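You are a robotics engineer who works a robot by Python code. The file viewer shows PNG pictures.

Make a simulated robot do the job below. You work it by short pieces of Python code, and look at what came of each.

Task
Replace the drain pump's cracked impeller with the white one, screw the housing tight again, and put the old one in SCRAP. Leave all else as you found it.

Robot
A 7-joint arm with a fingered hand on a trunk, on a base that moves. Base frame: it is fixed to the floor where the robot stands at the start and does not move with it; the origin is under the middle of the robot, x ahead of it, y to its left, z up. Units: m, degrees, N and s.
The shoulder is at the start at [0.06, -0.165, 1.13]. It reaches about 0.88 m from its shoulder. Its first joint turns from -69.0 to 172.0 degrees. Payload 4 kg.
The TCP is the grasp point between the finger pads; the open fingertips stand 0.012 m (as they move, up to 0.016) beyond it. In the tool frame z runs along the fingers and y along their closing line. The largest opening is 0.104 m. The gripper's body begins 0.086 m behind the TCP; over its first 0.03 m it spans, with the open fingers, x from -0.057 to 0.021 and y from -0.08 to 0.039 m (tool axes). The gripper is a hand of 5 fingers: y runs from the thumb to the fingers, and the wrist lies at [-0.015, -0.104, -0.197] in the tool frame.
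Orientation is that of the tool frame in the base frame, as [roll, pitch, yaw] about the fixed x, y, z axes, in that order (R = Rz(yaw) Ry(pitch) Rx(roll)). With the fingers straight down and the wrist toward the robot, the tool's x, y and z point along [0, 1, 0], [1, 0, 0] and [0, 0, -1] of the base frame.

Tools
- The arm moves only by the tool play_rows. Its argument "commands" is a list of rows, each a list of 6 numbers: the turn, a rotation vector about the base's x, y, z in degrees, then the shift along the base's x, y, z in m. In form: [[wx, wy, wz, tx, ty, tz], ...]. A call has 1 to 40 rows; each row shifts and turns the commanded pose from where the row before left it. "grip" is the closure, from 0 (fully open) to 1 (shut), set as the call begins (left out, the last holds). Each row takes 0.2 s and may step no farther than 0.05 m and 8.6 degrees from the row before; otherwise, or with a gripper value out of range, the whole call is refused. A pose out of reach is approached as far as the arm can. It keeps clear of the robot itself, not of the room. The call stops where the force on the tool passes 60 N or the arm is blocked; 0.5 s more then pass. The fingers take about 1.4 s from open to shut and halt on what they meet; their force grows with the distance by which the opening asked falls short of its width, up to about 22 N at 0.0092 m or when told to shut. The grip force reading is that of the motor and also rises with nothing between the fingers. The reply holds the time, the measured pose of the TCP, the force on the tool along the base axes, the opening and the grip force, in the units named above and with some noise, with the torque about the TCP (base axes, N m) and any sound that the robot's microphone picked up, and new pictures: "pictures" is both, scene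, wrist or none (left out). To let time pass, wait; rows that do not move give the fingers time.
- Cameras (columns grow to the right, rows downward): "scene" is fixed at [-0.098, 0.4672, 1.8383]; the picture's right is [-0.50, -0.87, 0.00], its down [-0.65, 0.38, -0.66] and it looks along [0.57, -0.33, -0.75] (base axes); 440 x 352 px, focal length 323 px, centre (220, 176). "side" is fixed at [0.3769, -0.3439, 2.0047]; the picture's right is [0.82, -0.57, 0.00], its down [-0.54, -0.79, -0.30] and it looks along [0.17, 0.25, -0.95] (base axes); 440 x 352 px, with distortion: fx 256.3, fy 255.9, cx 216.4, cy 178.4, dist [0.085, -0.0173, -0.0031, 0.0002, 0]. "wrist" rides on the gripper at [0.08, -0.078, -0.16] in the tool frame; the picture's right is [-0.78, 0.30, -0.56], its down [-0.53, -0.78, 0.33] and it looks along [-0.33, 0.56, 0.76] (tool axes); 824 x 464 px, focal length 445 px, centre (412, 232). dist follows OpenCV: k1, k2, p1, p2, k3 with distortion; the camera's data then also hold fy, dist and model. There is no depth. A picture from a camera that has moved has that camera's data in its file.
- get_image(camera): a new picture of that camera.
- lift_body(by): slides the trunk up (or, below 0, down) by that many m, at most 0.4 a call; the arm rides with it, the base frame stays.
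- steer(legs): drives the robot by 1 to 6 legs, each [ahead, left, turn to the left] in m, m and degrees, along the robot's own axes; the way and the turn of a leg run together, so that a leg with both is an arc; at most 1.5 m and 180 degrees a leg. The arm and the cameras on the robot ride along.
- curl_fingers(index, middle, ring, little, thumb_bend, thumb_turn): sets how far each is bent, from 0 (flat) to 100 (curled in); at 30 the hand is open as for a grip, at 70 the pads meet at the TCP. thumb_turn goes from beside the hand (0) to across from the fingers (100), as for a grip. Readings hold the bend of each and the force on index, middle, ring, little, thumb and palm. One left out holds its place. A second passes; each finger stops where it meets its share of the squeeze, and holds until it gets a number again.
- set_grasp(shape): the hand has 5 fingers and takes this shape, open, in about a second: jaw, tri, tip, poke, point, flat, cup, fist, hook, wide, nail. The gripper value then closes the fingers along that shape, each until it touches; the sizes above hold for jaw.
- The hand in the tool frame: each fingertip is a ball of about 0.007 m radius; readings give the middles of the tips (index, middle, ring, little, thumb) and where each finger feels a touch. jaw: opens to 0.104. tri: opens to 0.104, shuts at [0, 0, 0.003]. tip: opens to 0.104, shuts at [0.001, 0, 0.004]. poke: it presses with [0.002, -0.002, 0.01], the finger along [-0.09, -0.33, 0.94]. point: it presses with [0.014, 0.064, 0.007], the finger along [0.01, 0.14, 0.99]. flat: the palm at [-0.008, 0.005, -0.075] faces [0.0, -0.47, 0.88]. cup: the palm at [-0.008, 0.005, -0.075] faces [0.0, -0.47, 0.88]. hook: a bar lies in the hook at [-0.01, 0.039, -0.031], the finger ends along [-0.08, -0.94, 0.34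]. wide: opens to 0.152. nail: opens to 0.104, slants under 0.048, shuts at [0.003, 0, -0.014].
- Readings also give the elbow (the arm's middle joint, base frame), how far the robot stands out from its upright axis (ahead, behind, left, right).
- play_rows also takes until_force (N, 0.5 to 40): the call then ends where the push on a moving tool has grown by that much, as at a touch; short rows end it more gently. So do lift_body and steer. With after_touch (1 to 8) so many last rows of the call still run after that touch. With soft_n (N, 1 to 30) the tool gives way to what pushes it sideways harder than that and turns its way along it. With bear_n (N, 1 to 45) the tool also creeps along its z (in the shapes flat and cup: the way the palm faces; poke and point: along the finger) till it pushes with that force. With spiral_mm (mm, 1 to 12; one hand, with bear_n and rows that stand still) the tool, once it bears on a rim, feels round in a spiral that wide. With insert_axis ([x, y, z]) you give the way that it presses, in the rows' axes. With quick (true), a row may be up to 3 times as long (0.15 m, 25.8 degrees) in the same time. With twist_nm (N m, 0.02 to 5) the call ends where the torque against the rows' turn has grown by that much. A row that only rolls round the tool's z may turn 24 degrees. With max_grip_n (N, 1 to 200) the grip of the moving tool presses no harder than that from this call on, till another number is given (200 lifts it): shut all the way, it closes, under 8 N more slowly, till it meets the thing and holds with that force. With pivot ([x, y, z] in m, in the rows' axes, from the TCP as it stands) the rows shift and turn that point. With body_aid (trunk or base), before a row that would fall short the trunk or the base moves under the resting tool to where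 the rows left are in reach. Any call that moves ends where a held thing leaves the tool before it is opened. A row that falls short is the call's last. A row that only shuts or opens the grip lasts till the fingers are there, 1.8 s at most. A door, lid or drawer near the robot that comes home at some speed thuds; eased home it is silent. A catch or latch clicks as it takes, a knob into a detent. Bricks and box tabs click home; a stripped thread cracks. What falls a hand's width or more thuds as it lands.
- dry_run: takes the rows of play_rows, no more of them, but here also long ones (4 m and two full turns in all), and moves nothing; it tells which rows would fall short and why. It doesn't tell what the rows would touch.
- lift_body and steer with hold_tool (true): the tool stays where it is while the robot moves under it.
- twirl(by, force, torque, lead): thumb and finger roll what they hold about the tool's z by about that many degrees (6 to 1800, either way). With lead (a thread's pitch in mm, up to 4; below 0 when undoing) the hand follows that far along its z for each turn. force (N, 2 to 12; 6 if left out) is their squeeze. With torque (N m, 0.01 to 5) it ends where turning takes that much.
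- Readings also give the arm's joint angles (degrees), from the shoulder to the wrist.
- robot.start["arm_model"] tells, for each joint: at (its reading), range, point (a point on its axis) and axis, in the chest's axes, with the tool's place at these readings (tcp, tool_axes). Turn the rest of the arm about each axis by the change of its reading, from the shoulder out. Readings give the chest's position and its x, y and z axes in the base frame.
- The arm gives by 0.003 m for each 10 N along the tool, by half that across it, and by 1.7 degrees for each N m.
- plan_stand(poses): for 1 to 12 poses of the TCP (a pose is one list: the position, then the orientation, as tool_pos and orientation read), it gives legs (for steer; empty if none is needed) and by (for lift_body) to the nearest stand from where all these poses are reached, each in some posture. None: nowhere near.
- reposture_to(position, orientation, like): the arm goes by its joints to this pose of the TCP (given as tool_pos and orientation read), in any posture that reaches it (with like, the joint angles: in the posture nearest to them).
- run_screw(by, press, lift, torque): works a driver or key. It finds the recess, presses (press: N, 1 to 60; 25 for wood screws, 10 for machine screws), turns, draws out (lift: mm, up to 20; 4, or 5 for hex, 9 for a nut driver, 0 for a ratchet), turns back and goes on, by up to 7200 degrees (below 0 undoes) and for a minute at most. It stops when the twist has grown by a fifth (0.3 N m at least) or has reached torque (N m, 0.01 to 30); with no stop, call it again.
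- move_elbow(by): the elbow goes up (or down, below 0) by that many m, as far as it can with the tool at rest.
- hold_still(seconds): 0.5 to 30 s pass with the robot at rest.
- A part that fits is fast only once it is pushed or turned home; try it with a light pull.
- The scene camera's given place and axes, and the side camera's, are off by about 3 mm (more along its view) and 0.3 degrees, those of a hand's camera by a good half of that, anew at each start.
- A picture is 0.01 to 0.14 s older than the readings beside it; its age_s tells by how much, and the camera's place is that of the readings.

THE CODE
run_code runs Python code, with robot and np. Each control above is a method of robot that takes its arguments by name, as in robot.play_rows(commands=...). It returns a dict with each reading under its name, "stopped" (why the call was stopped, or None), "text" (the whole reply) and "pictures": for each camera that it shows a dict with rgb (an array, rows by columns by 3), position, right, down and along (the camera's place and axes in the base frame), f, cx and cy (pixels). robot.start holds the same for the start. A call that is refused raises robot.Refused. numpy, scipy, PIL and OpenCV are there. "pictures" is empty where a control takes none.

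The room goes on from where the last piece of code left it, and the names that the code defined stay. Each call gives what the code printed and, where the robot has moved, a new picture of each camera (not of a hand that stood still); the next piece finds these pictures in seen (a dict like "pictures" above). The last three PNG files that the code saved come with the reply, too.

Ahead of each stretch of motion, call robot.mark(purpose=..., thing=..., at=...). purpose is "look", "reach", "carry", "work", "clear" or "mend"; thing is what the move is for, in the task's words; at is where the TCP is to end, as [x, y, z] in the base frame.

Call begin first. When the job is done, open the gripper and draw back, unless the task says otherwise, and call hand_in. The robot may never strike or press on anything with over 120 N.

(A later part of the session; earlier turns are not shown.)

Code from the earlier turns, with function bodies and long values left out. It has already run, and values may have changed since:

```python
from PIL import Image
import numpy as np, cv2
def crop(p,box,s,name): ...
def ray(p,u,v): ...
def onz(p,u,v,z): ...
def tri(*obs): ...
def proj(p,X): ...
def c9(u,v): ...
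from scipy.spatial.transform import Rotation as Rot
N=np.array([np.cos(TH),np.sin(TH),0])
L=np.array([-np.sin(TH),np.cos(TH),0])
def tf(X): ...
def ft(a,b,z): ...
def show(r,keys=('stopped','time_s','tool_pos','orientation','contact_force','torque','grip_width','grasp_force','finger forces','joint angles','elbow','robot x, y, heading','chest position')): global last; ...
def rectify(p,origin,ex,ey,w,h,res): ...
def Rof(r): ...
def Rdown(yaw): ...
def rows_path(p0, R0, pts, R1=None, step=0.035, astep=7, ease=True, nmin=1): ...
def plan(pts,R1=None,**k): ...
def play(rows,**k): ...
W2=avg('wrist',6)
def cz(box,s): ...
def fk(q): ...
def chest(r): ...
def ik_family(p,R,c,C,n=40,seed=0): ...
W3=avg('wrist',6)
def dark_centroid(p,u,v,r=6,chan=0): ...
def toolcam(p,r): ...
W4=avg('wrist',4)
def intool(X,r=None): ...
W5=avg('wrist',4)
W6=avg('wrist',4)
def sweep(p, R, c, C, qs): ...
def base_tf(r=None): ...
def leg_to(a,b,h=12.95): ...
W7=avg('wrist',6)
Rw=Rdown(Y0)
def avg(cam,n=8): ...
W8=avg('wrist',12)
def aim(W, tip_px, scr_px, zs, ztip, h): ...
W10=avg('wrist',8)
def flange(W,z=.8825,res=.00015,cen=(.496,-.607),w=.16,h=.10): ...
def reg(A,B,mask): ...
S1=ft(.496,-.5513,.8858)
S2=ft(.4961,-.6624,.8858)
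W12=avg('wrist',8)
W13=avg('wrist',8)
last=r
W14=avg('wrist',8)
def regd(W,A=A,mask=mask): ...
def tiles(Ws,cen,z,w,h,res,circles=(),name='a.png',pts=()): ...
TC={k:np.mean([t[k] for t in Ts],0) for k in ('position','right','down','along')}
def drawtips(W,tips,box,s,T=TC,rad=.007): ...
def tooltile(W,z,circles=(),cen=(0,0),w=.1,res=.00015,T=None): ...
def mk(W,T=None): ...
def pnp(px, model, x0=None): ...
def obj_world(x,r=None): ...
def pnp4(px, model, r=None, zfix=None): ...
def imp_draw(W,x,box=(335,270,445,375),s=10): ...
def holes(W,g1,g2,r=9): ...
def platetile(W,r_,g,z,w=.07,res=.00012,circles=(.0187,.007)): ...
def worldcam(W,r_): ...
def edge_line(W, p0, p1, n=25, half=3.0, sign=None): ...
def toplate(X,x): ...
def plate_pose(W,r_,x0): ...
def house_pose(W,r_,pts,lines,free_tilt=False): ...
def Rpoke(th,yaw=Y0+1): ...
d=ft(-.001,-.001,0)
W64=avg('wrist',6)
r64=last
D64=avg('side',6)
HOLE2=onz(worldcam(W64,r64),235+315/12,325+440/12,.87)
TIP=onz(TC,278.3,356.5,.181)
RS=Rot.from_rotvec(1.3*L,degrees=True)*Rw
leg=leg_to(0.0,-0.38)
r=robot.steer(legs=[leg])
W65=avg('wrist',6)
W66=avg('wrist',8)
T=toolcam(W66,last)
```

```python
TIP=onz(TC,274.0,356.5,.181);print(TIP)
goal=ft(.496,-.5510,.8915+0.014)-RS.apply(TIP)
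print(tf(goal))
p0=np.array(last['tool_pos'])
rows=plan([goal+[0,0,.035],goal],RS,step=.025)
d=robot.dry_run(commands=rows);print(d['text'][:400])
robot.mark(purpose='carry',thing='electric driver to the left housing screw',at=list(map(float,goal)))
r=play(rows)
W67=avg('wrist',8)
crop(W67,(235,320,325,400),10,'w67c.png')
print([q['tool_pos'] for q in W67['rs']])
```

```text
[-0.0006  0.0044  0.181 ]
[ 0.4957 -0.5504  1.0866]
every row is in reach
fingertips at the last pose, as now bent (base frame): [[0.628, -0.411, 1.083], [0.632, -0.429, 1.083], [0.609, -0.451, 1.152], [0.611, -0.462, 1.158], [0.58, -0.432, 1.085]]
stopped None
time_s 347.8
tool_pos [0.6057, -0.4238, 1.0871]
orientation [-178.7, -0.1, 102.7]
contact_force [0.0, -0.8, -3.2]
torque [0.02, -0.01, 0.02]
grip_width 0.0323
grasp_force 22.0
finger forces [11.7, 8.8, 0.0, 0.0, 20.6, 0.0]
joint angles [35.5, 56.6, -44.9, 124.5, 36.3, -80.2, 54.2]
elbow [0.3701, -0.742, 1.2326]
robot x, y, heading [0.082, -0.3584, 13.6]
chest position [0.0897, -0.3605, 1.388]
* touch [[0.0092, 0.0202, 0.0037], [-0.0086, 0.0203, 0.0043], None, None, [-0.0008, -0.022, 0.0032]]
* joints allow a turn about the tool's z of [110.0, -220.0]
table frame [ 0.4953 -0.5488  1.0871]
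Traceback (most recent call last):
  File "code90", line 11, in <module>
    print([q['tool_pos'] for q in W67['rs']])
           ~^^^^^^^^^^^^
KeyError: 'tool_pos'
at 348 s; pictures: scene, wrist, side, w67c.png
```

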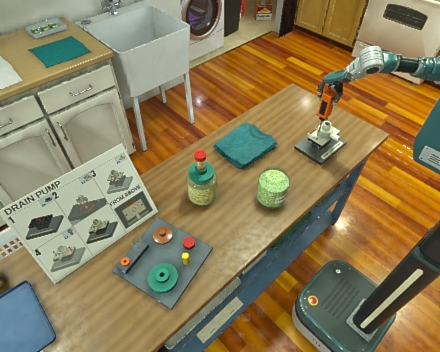

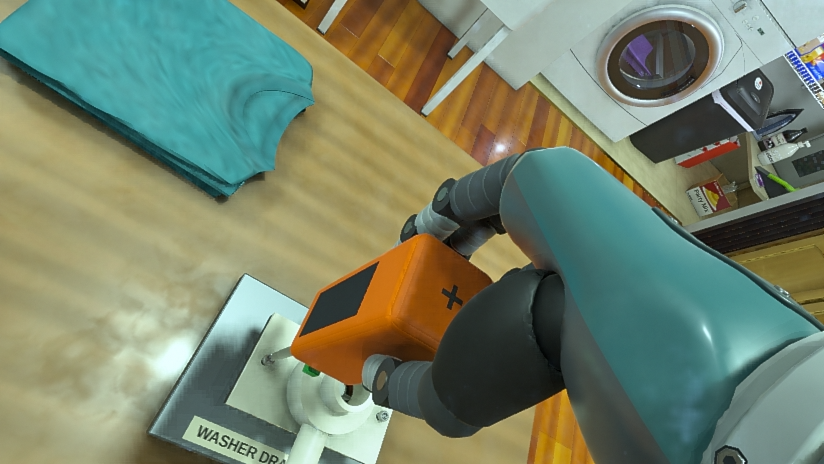

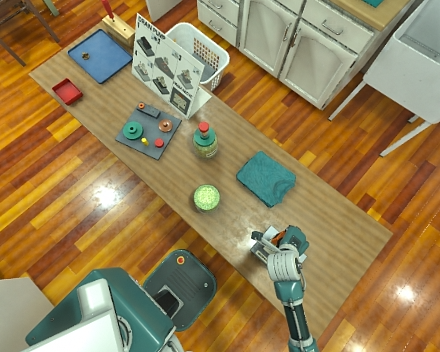

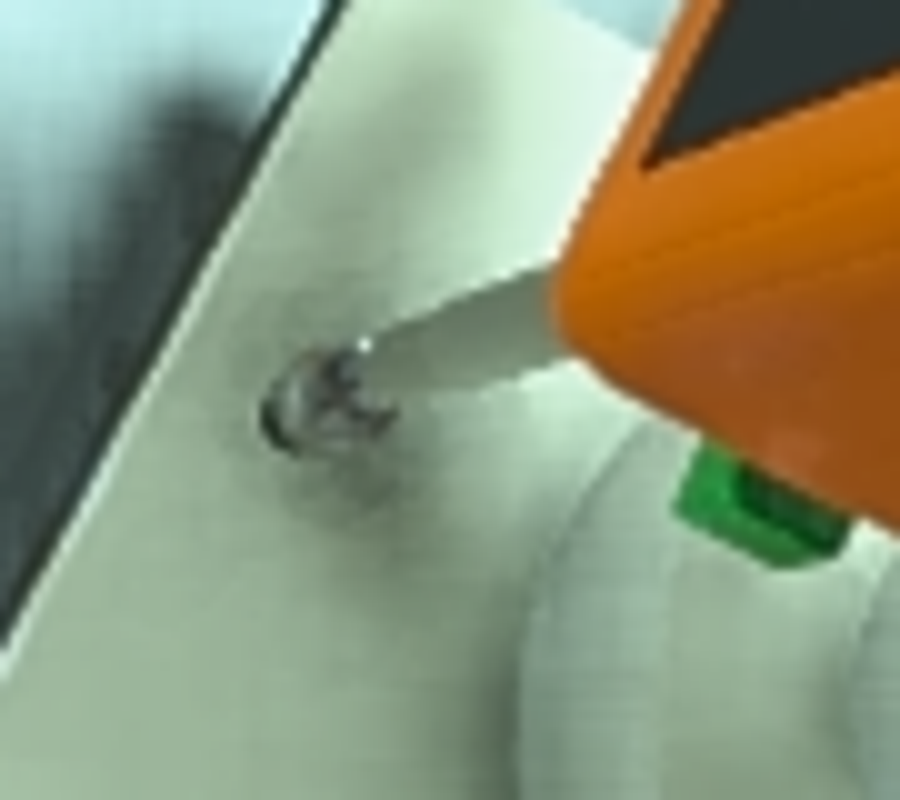

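```python
for sp in [(268.8,359.5),(268.3,360.0)]:
    s,tip,sw=aim(W67,(274.0,356.7),sp,.8915,.181,.007)
    print(np.round([s@N,s@L,s[2]],4),tip,tf(sw))
Wc=worldcam(W67,last)
tipw=np.array(last['tool_pos'])+Rof(last).apply(TIP)
print(tf(tipw),proj(Wc,tipw),proj(Wc,[tipw[0],tipw[1],.8915]))
im=W67['rgb'][335:380,250:300].astype(float)
im=np.clip((im-im.min())/(np.percentile(im,98)-im.min()),0,1)**0.9*255
Image.fromarray(im.astype(np.uint8)).resize((1000,900),Image.LANCZOS).save('c.png')
```

```text
[-0.0004 -0.0008 -0.0075] [-0.0012  0.0043  0.181 ] [ 0.4951 -0.5504  0.8915]
[-0.0009 -0.0006 -0.0075] [-0.0012  0.0043  0.181 ] [ 0.4946 -0.5502  0.8915]
[ 0.4957 -0.549   0.906 ] [274.0074 356.4899] [268.1851 358.3579]
at 348 s; pictures: c.png
```

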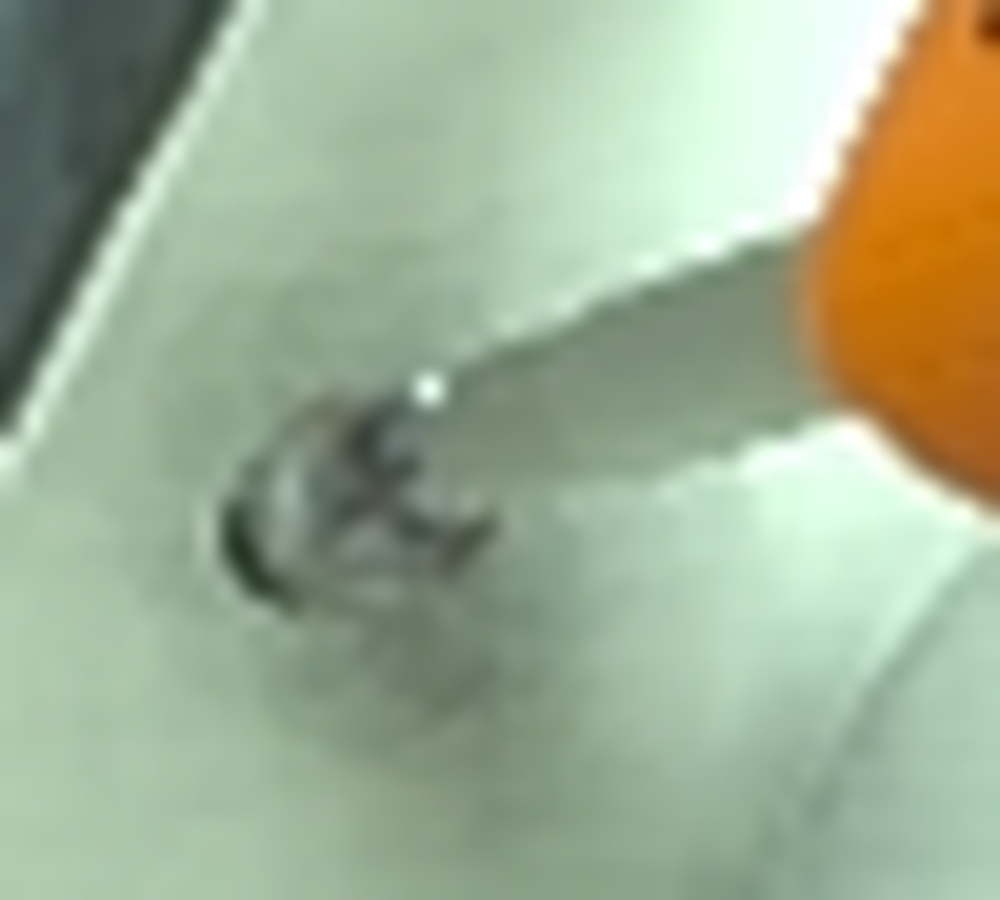

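```python
s,tip,sw=aim(W67,(273.7,356.7),(268.7,359.8),.8915,.181,.007)
print(np.round([s@N,s@L,s[2]],4))
goal=np.array(last['tool_pos'])+s
robot.mark(purpose='work',thing='left housing screw: drive it in tight',at=list(map(float,goal+[0,0,-.014])))
r=play([list(map(float,np.r_[0,0,0,s*.6])),list(map(float,np.r_[0,0,0,s*.4]))])
W68=avg('wrist',4);crop(W68,(235,320,325,400),10,'w68c.png')
r=robot.run_screw(by=5400,press=12,lift=4);last=r
print(r['text'])
print(tf(np.array(r['tool_pos'])))
W69=avg('wrist',8);crop(W69,(235,320,325,400),10,'w69c.png')
```

```text
[-0.0006 -0.001  -0.0076]
stopped None
time_s 348.6
tool_pos [0.6076, -0.4259, 1.0799]
orientation [-178.7, -0.1, 102.7]
contact_force [-1.1, 0.2, -3.7]
torque [0.01, 0.01, -0.02]
grip_width 0.0323
grasp_force 21.7
finger forces [11.9, 8.9, 0.0, 0.0, 20.6, 0.0]
joint angles [34.5, 56.8, -45.2, 124.1, 35.4, -79.0, 54.3]
elbow [0.365, -0.7438, 1.235]
robot x, y, heading [0.082, -0.3584, 13.6]
chest position [0.0896, -0.3606, 1.388]
* touch [[0.0088, 0.0206, 0.0043], [-0.0091, 0.0201, 0.0039], None, None, [-0.0004, -0.0218, 0.0029]]
* joints allow a turn about the tool's z of [110.0, -220.0]
table frame [ 0.4967 -0.5512  1.0799]
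time_s: 404.9
tool_pos: [0.6092, -0.425, 1.0487]
orientation: [-177.8, 0.4, 102.8]
contact_force: [-0.7, -0.5, 0.0]
torque: [-0.01, -0.02, -0.01]
grip_width: 0.0
grasp_force: 22.0
shape: tri
bend: [70.0, 71.0, 99.0, 100.0, 70.0, 100.0]
finger forces: [0.0, 0.0, 0.1, 0.0, 0.0, 0.1]
fingertips: [[0.0088, 0.0032, 0.0036], [-0.0091, 0.0049, 0.0039], [-0.0251, -0.0072, -0.0604], [-0.0361, -0.0075, -0.0659], [0.0001, -0.0034, 0.0031]]
joint angles: [32.0, 54.6, -46.3, 120.7, 32.3, -76.7, 53.4]
elbow: [0.3644, -0.7373, 1.2172]
trunk travel left (down, up): [-0.882, 0.028]
robot x, y, heading: [0.082, -0.3584, 13.6]
stands out: [0.54, 0.24, 0.24, 0.516]
chest position: [0.0892, -0.3604, 1.388]
chest axes: [[0.9723, 0.2336, -0.0019], [-0.2336, 0.9723, 0.003], [0.0025, -0.0025, 1.0]]
heard: click, thud, thud
stopped: the held thing left the tool; the commanded pose is now the measured one
turned: 0.0
[ 0.4985 -0.5507  1.0487]
at 406 s; pictures: scene, wrist, side, w68c.png, w69c.png
```

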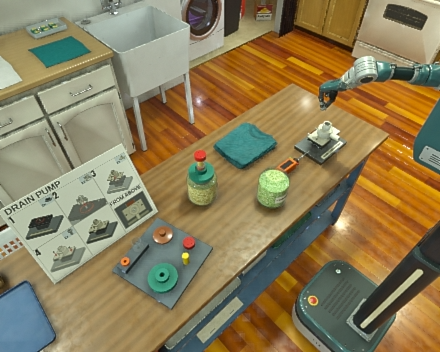

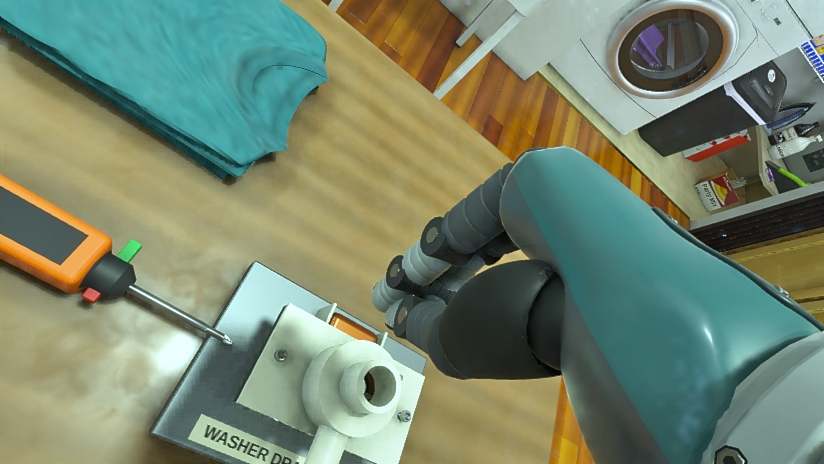

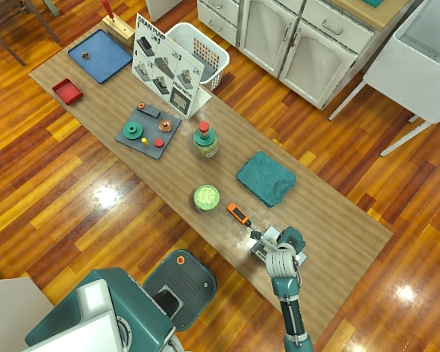

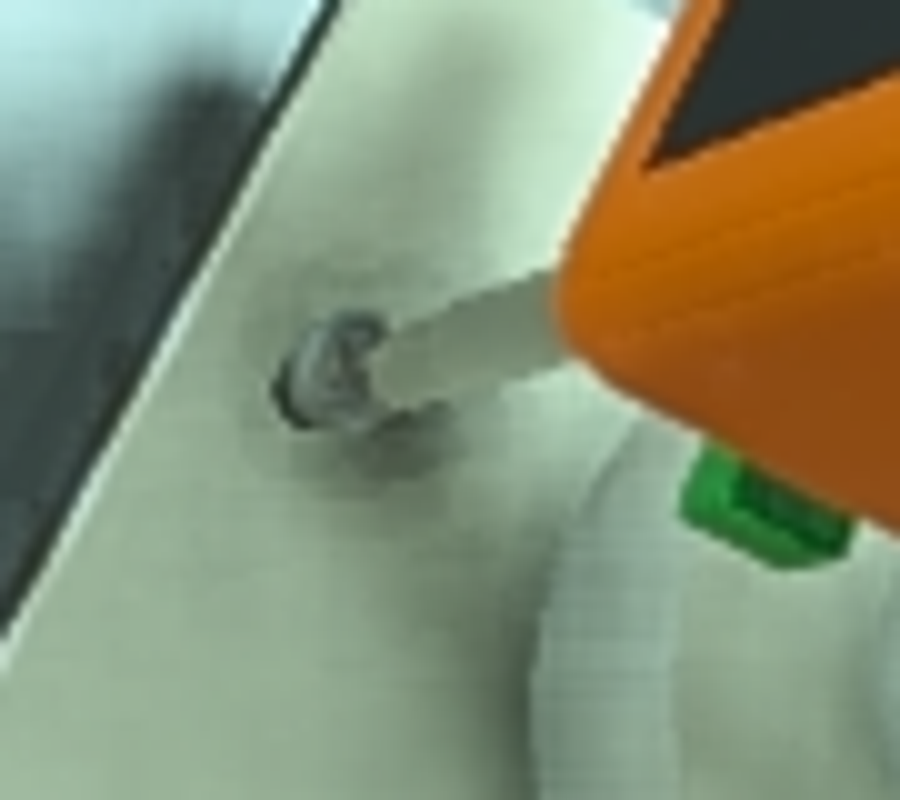

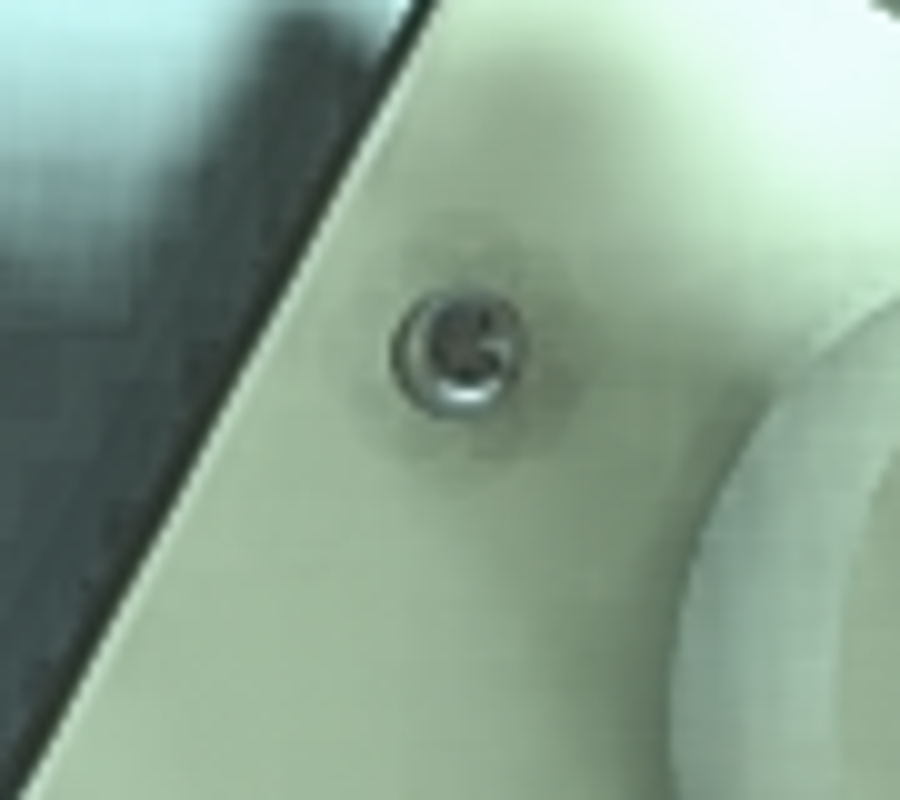

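```python
r69=last
W69=avg('wrist',12)
crop(W69,(0,150,260,380),4,'a.png')
SC=avg('scene',10);SD=avg('side',10)
a=Image.fromarray(SC['rgb']).crop((250,110,360,210)).resize((770,700),Image.BICUBIC)
b=Image.fromarray(SD['rgb']).crop((185,175,295,275)).resize((770,700),Image.BICUBIC)
im=Image.new('RGB',(1540,700));im.paste(a,(0,0));im.paste(b,(770,0));im.save('b.png')
crop(W69,(230,280,440,464),5,'c.png')
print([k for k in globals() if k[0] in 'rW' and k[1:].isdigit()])
```

```text
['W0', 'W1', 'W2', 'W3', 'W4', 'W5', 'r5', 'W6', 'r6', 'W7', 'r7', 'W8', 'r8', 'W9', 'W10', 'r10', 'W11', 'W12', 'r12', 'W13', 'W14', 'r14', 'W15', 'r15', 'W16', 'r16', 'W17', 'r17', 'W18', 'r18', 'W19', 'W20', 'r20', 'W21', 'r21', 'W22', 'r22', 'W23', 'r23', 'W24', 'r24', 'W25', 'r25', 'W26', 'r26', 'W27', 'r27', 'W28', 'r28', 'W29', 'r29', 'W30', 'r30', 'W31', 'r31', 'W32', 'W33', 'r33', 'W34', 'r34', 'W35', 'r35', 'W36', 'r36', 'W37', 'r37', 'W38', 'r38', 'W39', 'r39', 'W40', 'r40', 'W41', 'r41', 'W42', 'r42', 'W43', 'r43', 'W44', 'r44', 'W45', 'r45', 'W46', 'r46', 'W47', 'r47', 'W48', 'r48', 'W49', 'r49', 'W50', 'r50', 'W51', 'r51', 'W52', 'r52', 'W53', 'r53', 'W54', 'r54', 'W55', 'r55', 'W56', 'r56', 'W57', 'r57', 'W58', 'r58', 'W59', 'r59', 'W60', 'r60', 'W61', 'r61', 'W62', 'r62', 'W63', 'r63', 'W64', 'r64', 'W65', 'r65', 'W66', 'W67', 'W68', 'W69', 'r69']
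at 413 s; pictures: a.png, b.png, c.png
```

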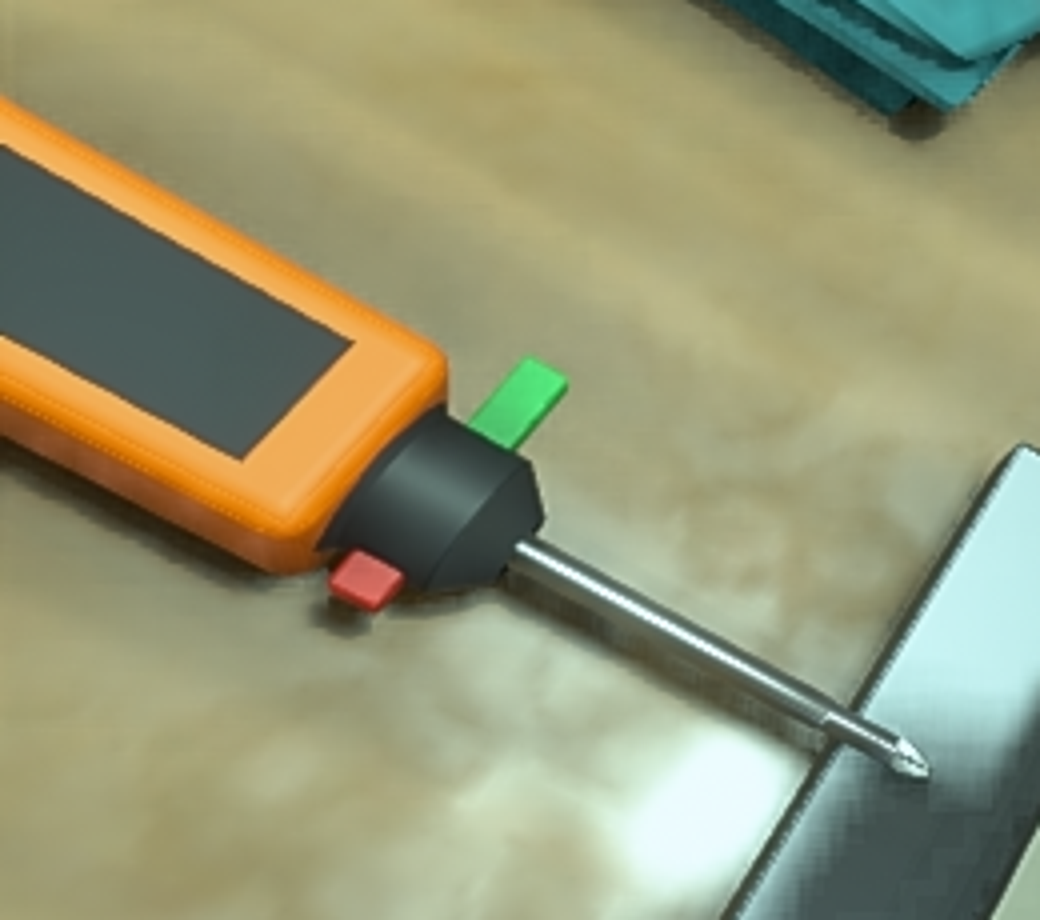

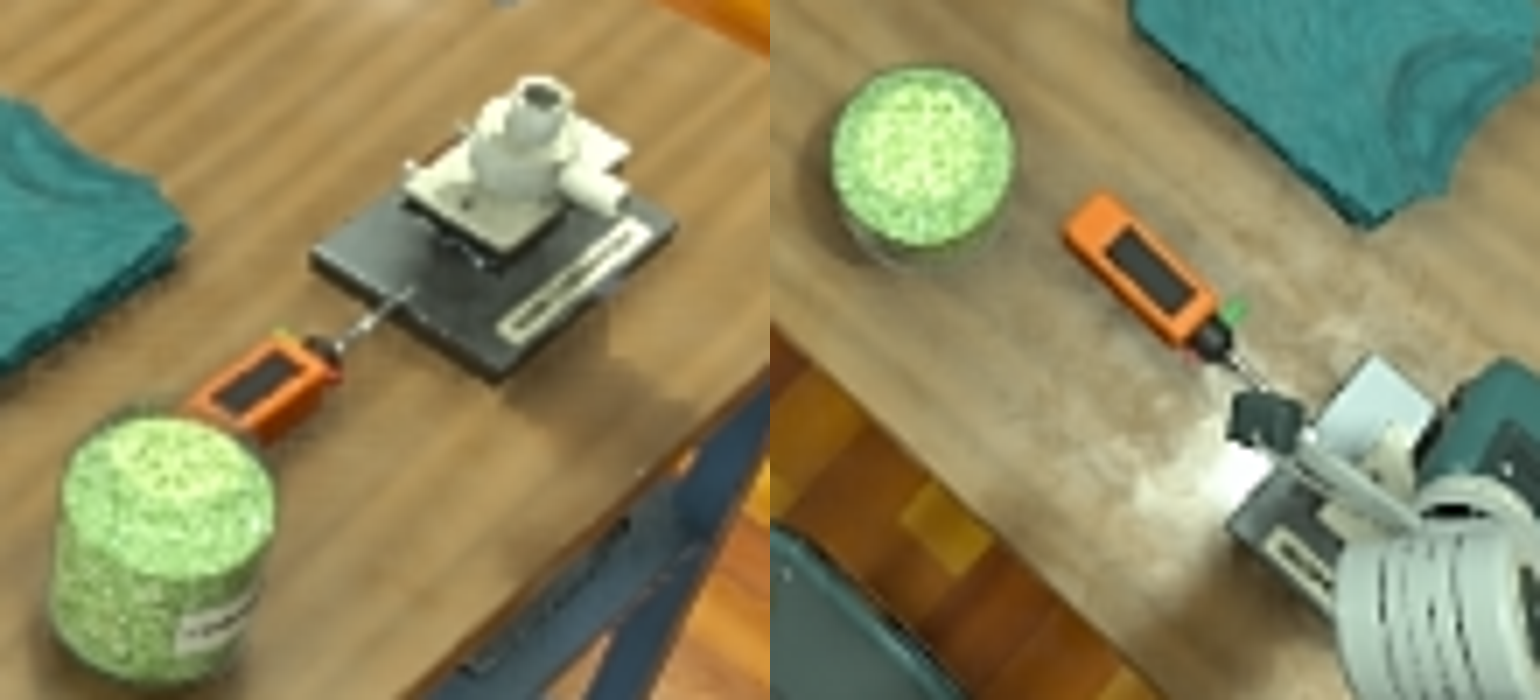

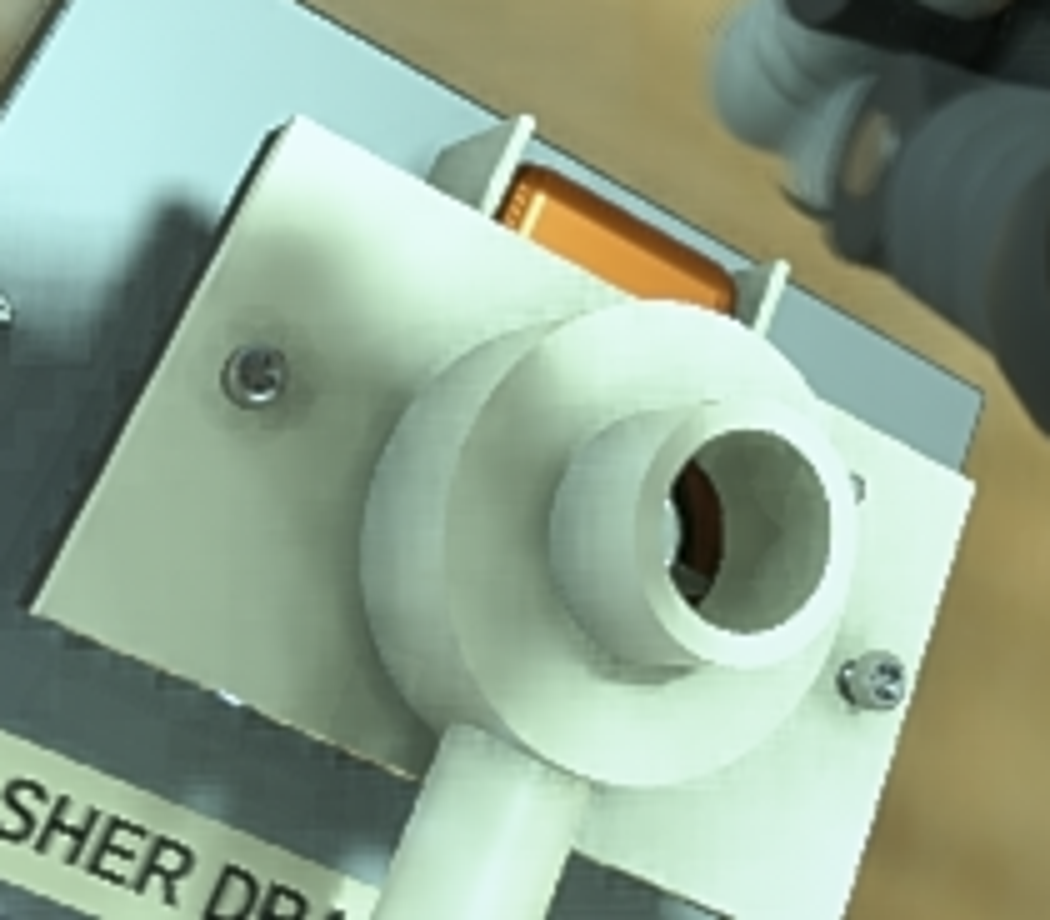

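```python
ims=[]
for W in (W5,W6,W7,W69):
    f=flange(W,z=.8825,res=.0001,cen=(.496,-.560),w=.06,h=.05)
    ims.append(np.array(f) if not isinstance(f,np.ndarray) else f)
    print(tf(W['position']))
print(ims[0].shape)
Image.fromarray(np.vstack([np.hstack(ims[:2]),np.hstack(ims[2:])])).save('a.png')
f=rectify(W69,ft(.58,-.30,.823),-L,-N,.24,.14,.0002)
Image.fromarray(np.array(f)).save('b.png')
```

```text
[0.759 0.837 1.152]
[0.7573 0.834  1.2476]
[ 0.4188 -0.4058  1.3307]
[ 0.4268 -0.4674  1.2102]
(500, 600, 3)
at 413 s; pictures: a.png, b.png
```

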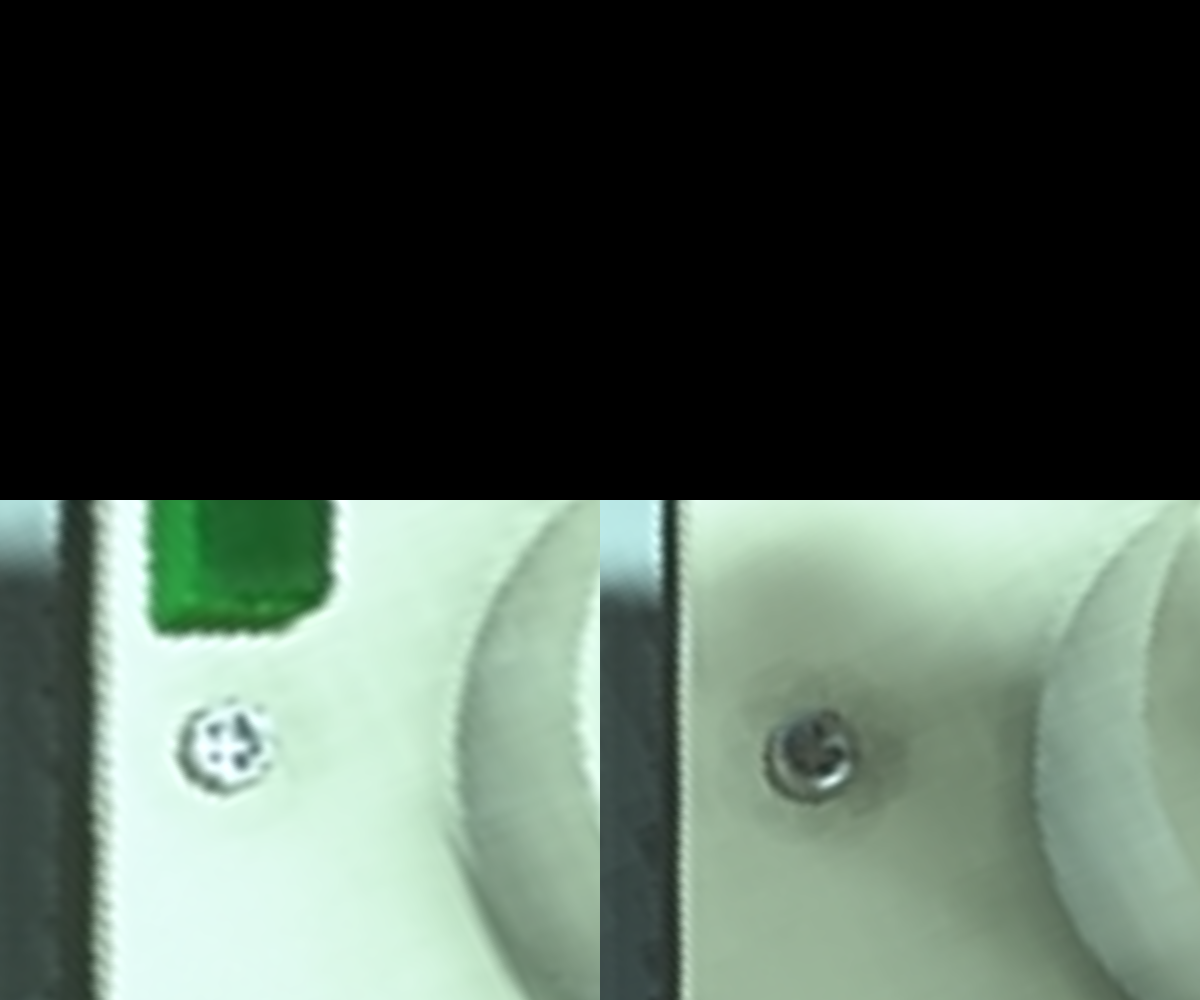

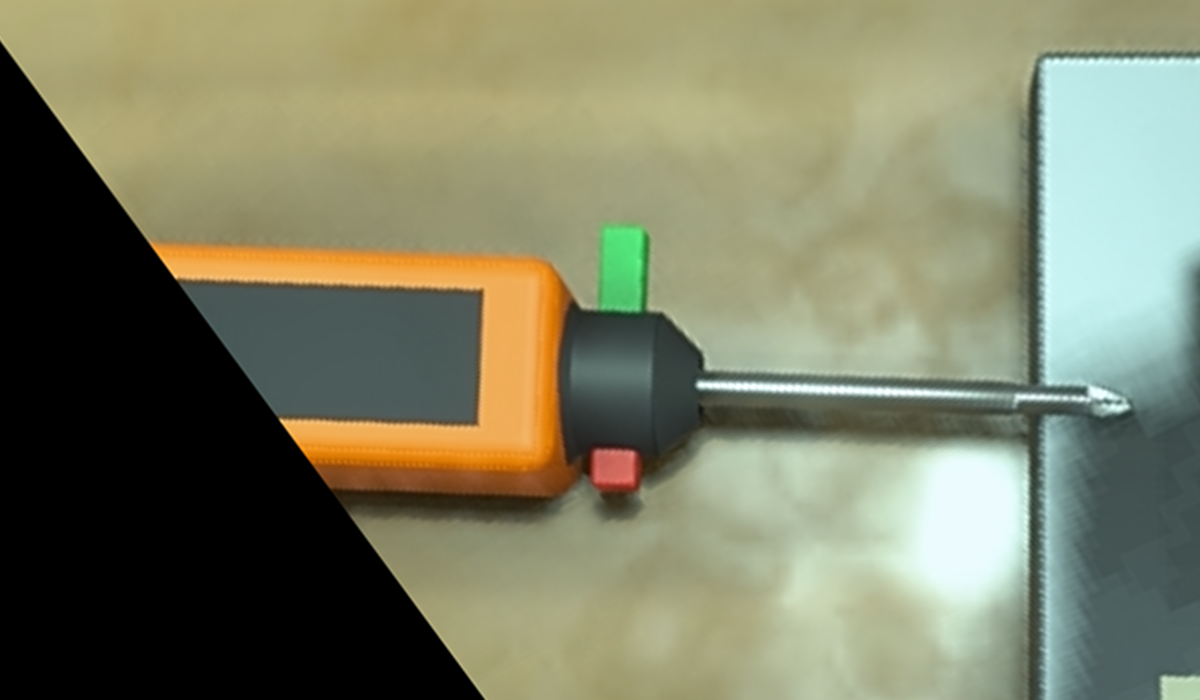

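```python
for n in ('r5','r6','r7','r8','r10','r12','r14','r15'):
    r=globals()[n]
    print(n,{k:r[k] for k in r if k in('time_s','stopped','turned','heard','contact_force','torque','grip_width','finger forces','fingertips','touch','orientation')},tf(np.array(r['tool_pos'])))
ims=[]
for W in (W8,W10,W12,W13,W14,W68):
    ims.append(np.array(Image.fromarray(W['rgb']).crop((240,190,560,450)).resize((640,520),Image.BICUBIC)))
Image.fromarray(np.vstack([np.hstack(ims[:3]),np.hstack(ims[3:])])).save('a.png')
ims=[np.array(Image.fromarray(W['rgb']).resize((824,464))) for W in (W2,W3,W4,W5)]
Image.fromarray(np.vstack([np.hstack(ims[:2]),np.hstack(ims[2:])])).save('b.png')
```

```text
r5 {'stopped': None, 'time_s': 23.0, 'orientation': [180.0, 0.0, 104.6], 'contact_force': [0.1, 0.8, -1.2], 'torque': [0.01, 0.02, -0.02], 'grip_width': 0.0342, 'finger forces': [10.5, 9.9, 0.0, 0.0, 20.4, 0.0], 'fingertips': [[0.0077, 0.0243, 0.0042], [-0.0076, 0.0239, 0.004], [-0.0243, -0.0065, -0.0619], [-0.036, -0.0067, -0.0672], [-0.0001, -0.0275, 0.0032]], 'touch': [[0.0082, 0.0202, 0.004], [-0.0081, 0.02, 0.0037], None, None, [0.0002, -0.022, 0.0028]]} [0.8386 0.7589 0.9929]
r6 {'stopped': None, 'time_s': 25.8, 'orientation': [179.9, 0.0, 104.5], 'contact_force': [-0.4, 0.5, -3.0], 'torque': [0.02, 0.01, 0.02], 'grip_width': 0.0329, 'finger forces': [10.2, 9.9, 0.1, 0.0, 20.3, 0.1], 'fingertips': [[0.0088, 0.0243, 0.0042], [-0.0076, 0.0239, 0.004], [-0.0248, -0.0057, -0.0649], [-0.0361, -0.0058, -0.0709], [-0.0001, -0.0275, 0.0032]], 'touch': [[0.0087, 0.0206, 0.0034], [-0.0081, 0.0203, 0.0038], None, None, [0.0003, -0.0221, 0.0026]]} [0.8372 0.7568 1.089 ]
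r7 {'stopped': None, 'time_s': 39.4, 'orientation': [179.8, -0.1, 103.3], 'contact_force': [-0.7, 0.5, -2.7], 'torque': [0.01, -0.03, 0.01], 'grip_width': 0.032, 'finger forces': [10.3, 10.9, 0.1, 0.1, 21.1, 0.1], 'fingertips': [[0.0088, 0.0243, 0.0042], [-0.0087, 0.0239, 0.0032], [-0.0248, -0.0057, -0.0649], [-0.0361, -0.0058, -0.0709], [0.0006, -0.0269, 0.0035]], 'touch': [[0.0093, 0.0199, 0.0044], [-0.0095, 0.0198, 0.0044], None, None, [-0.0003, -0.0219, 0.0039]]} [ 0.4988 -0.4852  1.1712]
r8 {'stopped': None, 'time_s': 41.1, 'orientation': [179.8, 0.0, 103.0], 'contact_force': [0.0, -0.7, -3.0], 'torque': [0.0, 0.01, 0.0], 'grip_width': 0.032, 'finger forces': [10.3, 10.8, 0.1, 0.0, 21.1, 0.0], 'fingertips': [[0.0088, 0.0243, 0.0042], [-0.0087, 0.0239, 0.0032], [-0.0248, -0.0057, -0.0649], [-0.0361, -0.0058, -0.0709], [0.0006, -0.0269, 0.0035]], 'touch': [[0.0082, 0.0202, 0.0034], [-0.0093, 0.0195, 0.004], None, None, [0.0012, -0.0218, 0.0037]]} [ 0.4966 -0.5478  1.0894]
r10 {'stopped': 'it comes no further out', 'time_s': 123.5, 'orientation': [178.7, 0.4, 102.9], 'contact_force': [-0.4, -0.2, -3.1], 'torque': [0.0, -0.01, 0.05], 'grip_width': 0.0326, 'finger forces': [10.4, 11.0, 0.1, 0.0, 21.6, 0.0], 'fingertips': [[0.0088, 0.0243, 0.0042], [-0.0087, 0.0239, 0.0032], [-0.0248, -0.0057, -0.0649], [-0.0361, -0.0058, -0.0709], [0.0006, -0.0269, 0.0035]], 'touch': [[0.009, 0.0192, 0.0048], [-0.009, 0.0202, 0.0033], None, None, [0.0016, -0.0217, 0.0036]], 'turned': 0.0} [ 0.4929 -0.5493  1.0734]
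r12 {'stopped': None, 'time_s': 127.1, 'orientation': [179.9, -0.1, 103.0], 'contact_force': [-0.5, 0.0, -2.9], 'torque': [0.0, 0.01, -0.04], 'grip_width': 0.0326, 'finger forces': [10.4, 11.1, 0.0, 0.0, 21.4, 0.1], 'fingertips': [[0.0088, 0.0243, 0.0042], [-0.0087, 0.0239, 0.0032], [-0.0248, -0.0057, -0.0649], [-0.0361, -0.0058, -0.0709], [0.0006, -0.0269, 0.0035]], 'touch': [[0.009, 0.0199, 0.0041], [-0.0088, 0.0198, 0.0039], None, None, [0.001, -0.0221, 0.0034]]} [ 0.4976 -0.6594  1.0762]
r14 {'stopped': 'it comes no further out', 'time_s': 172.4, 'orientation': [178.9, -0.6, 102.6], 'contact_force': [-0.3, 0.0, -3.4], 'torque': [0.02, 0.04, -0.01], 'grip_width': 0.0326, 'finger forces': [10.6, 9.7, 3.9, 0.0, 22.5, 0.0], 'fingertips': [[0.0096, 0.0246, 0.0039], [-0.0092, 0.0223, 0.0037], [-0.0252, -0.0045, -0.0652], [-0.0361, -0.0058, -0.0709], [0.005, -0.0278, 0.0034]], 'touch': [[0.0098, 0.0211, 0.0043], [-0.0081, 0.017, 0.0021], [-0.0252, 0.0061, -0.0371], None, [0.0036, -0.0226, 0.0028]], 'turned': 0.0} [ 0.492  -0.6651  1.071 ]
r15 {'stopped': None, 'time_s': 173.4, 'orientation': [178.8, -0.5, 102.6], 'contact_force': [0.3, 0.3, -3.9], 'torque': [-0.01, -0.06, 0.0], 'grip_width': 0.0326, 'finger forces': [11.1, 9.7, 3.3, 0.0, 22.2, 0.0], 'fingertips': [[0.0096, 0.0246, 0.0039], [-0.0092, 0.0223, 0.0037], [-0.0252, -0.0045, -0.0652], [-0.0361, -0.0058, -0.0709], [0.005, -0.0278, 0.0034]], 'touch': [[0.0107, 0.0212, 0.0038], [-0.0082, 0.0175, 0.0036], [-0.0248, 0.0047, -0.0389], None, [0.0046, -0.0229, 0.0033]]} [ 0.4914 -0.6657  1.0799]
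at 413 s; pictures: a.png, b.png
```

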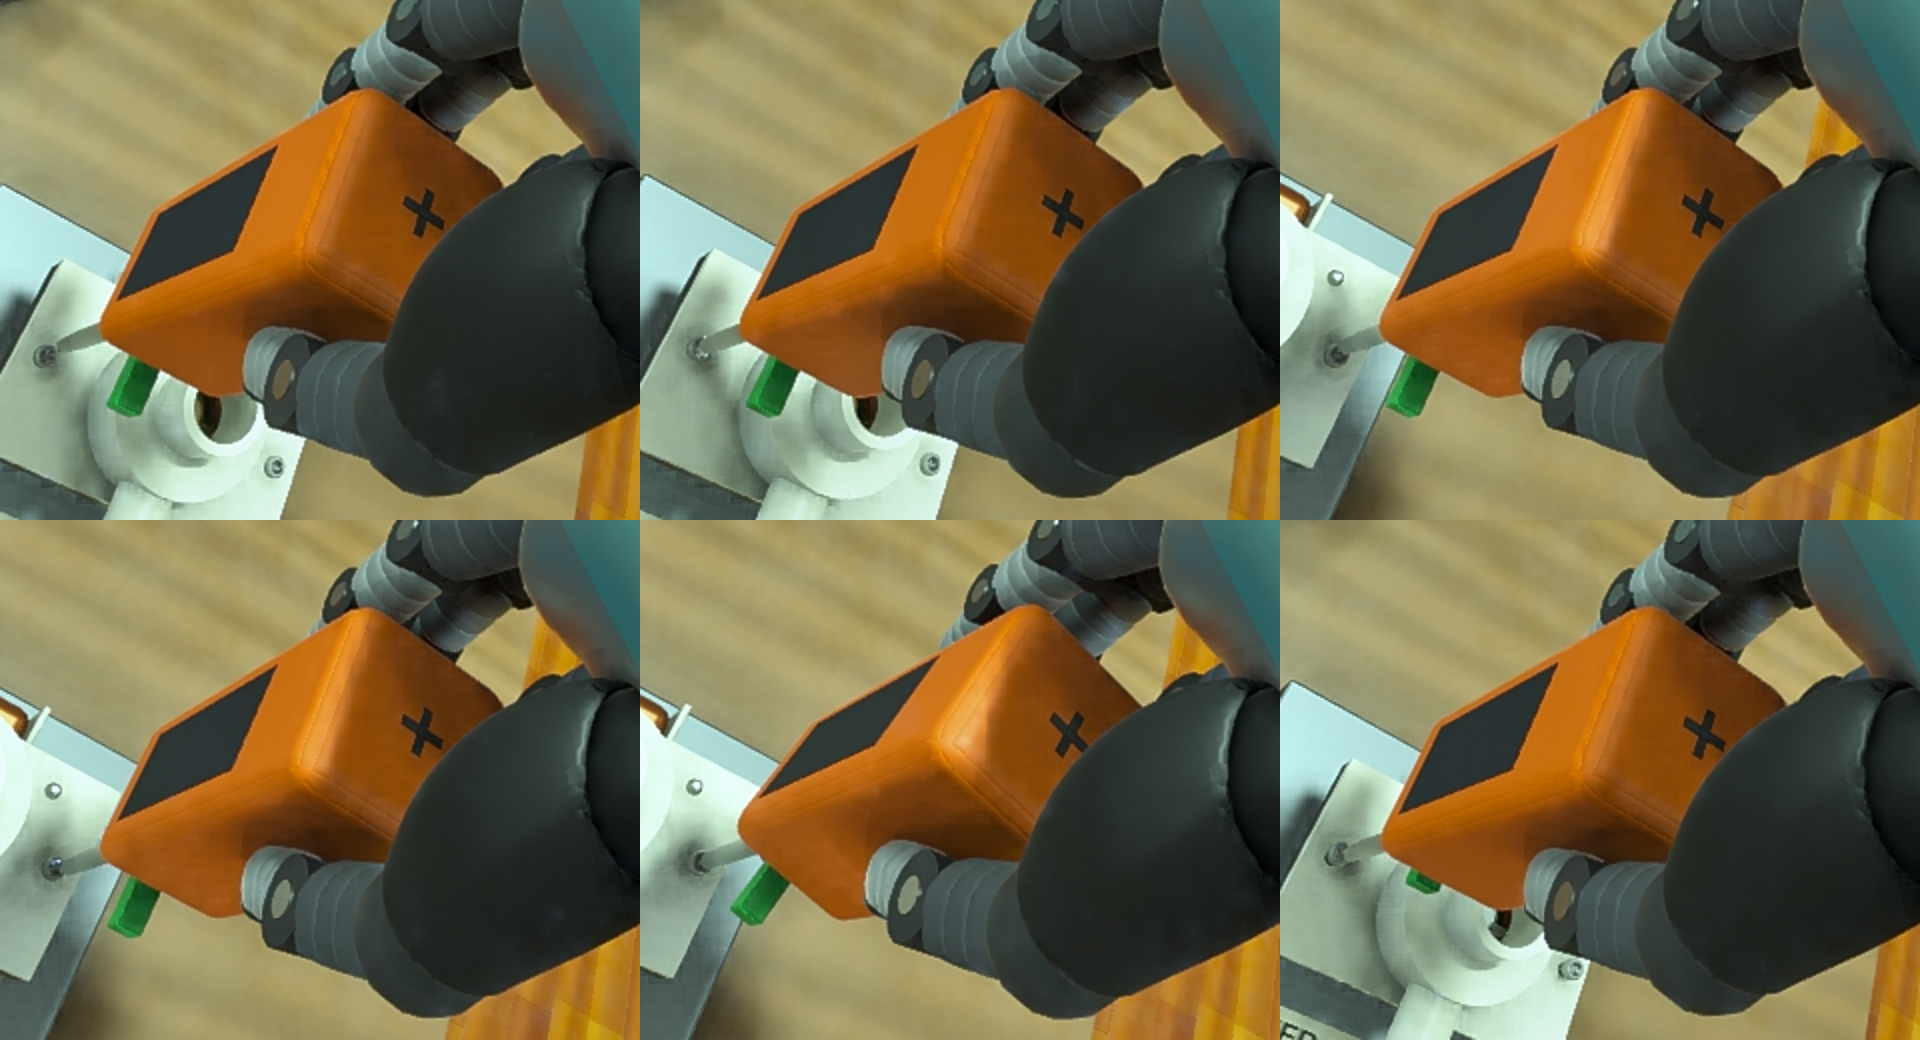

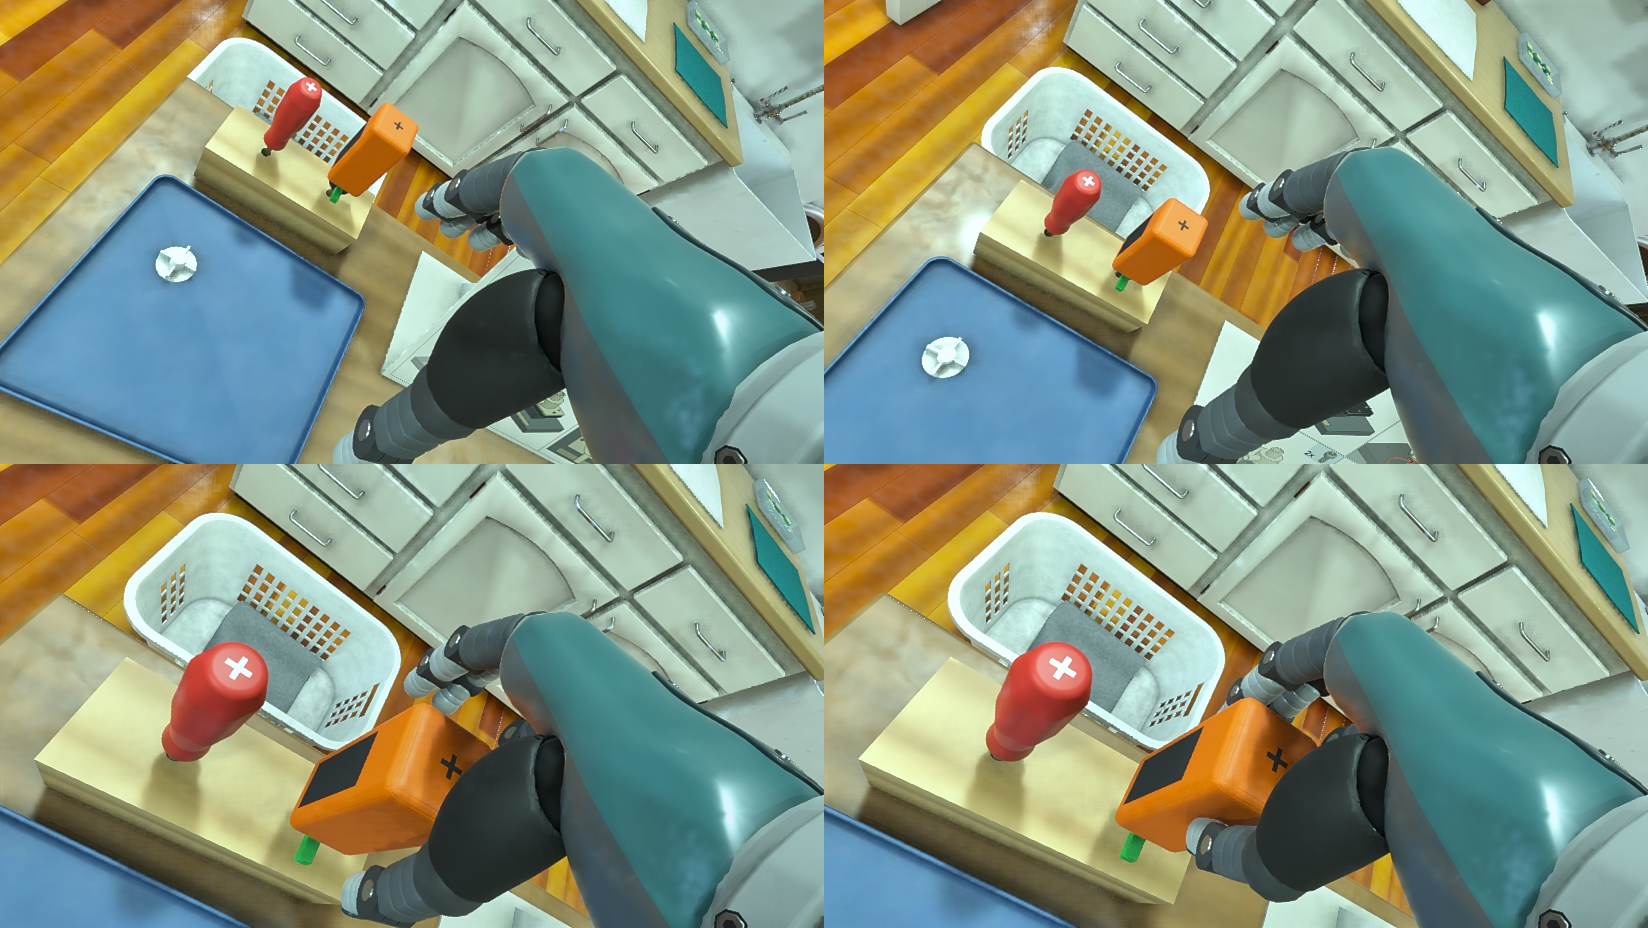

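```python
for n in range(15,58):
    W=globals().get('W%d'%n)
    if W is not None:
        p=tf(np.array(W['position']))
        if p[1]<0.2: print(n,np.round(p,3),np.round(proj(W,ft(.496,-.54,.86))))
f=rectify(SD,ft(.60,-.24,.836),-L,-N,.32,.2,.0003);Image.fromarray(f).save('a.png')
f=rectify(SC,ft(.60,-.24,.836),-L,-N,.32,.2,.0003);Image.fromarray(f).save('b.png')
```

```text
15 [ 0.411 -0.586  1.239] [101. 294.]
16 [ 0.416 -0.521  1.333] [169. 349.]
21 [ 0.356 -0.448  1.242] [300. 307.]
22 [ 0.417 -0.526  1.092] [225. 277.]
23 [ 0.416 -0.526  1.09 ] [226. 274.]
24 [ 0.416 -0.528  1.105] [217. 281.]
25 [ 0.411 -0.316  1.039] [620. 434.]
26 [ 0.413 -0.316  1.02 ] [650. 438.]
27 [ 0.414 -0.315  1.019] [654. 440.]
28 [ 0.417 -0.528  1.152] [197. 301.]
29 [ 0.383 -0.608  1.09 ] [302. 225.]
30 [ 0.382 -0.606  1.059] [326. 207.]
31 [ 0.382 -0.606  1.059] [326. 208.]
32 [ 0.385 -0.607  1.06 ] [319. 207.]
33 [ 0.383 -0.606  1.099] [297. 233.]
34 [ 0.357 -0.558  1.16 ] [319. 317.]
42 [ 0.371 -0.59   1.146] [292. 270.]
43 [ 0.383 -0.603  1.077] [309. 219.]
44 [ 0.383 -0.602  1.057] [325. 209.]
45 [ 0.382 -0.602  1.054] [328. 208.]
46 [ 0.382 -0.601  1.057] [328. 211.]
47 [ 0.383 -0.601  1.058] [325. 211.]
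48 [ 0.382 -0.601  1.05 ] [331. 207.]
49 [ 0.385 -0.602  1.052] [325. 206.]
50 [ 0.38  -0.369  1.046] [525. 659.]
51 [ 0.38  -0.371  0.993] [634. 714.]
52 [ 0.38  -0.37   0.994] [634. 715.]
53 [ 0.383 -0.607  1.094] [297. 227.]
54 [ 0.384 -0.607  1.078] [308. 219.]
55 [ 0.381 -0.606  1.077] [314. 220.]
56 [ 0.381 -0.608  1.068] [319. 210.]
57 [ 0.391 -0.493  1.201] [248. 309.]
at 413 s; pictures: a.png, b.png
```

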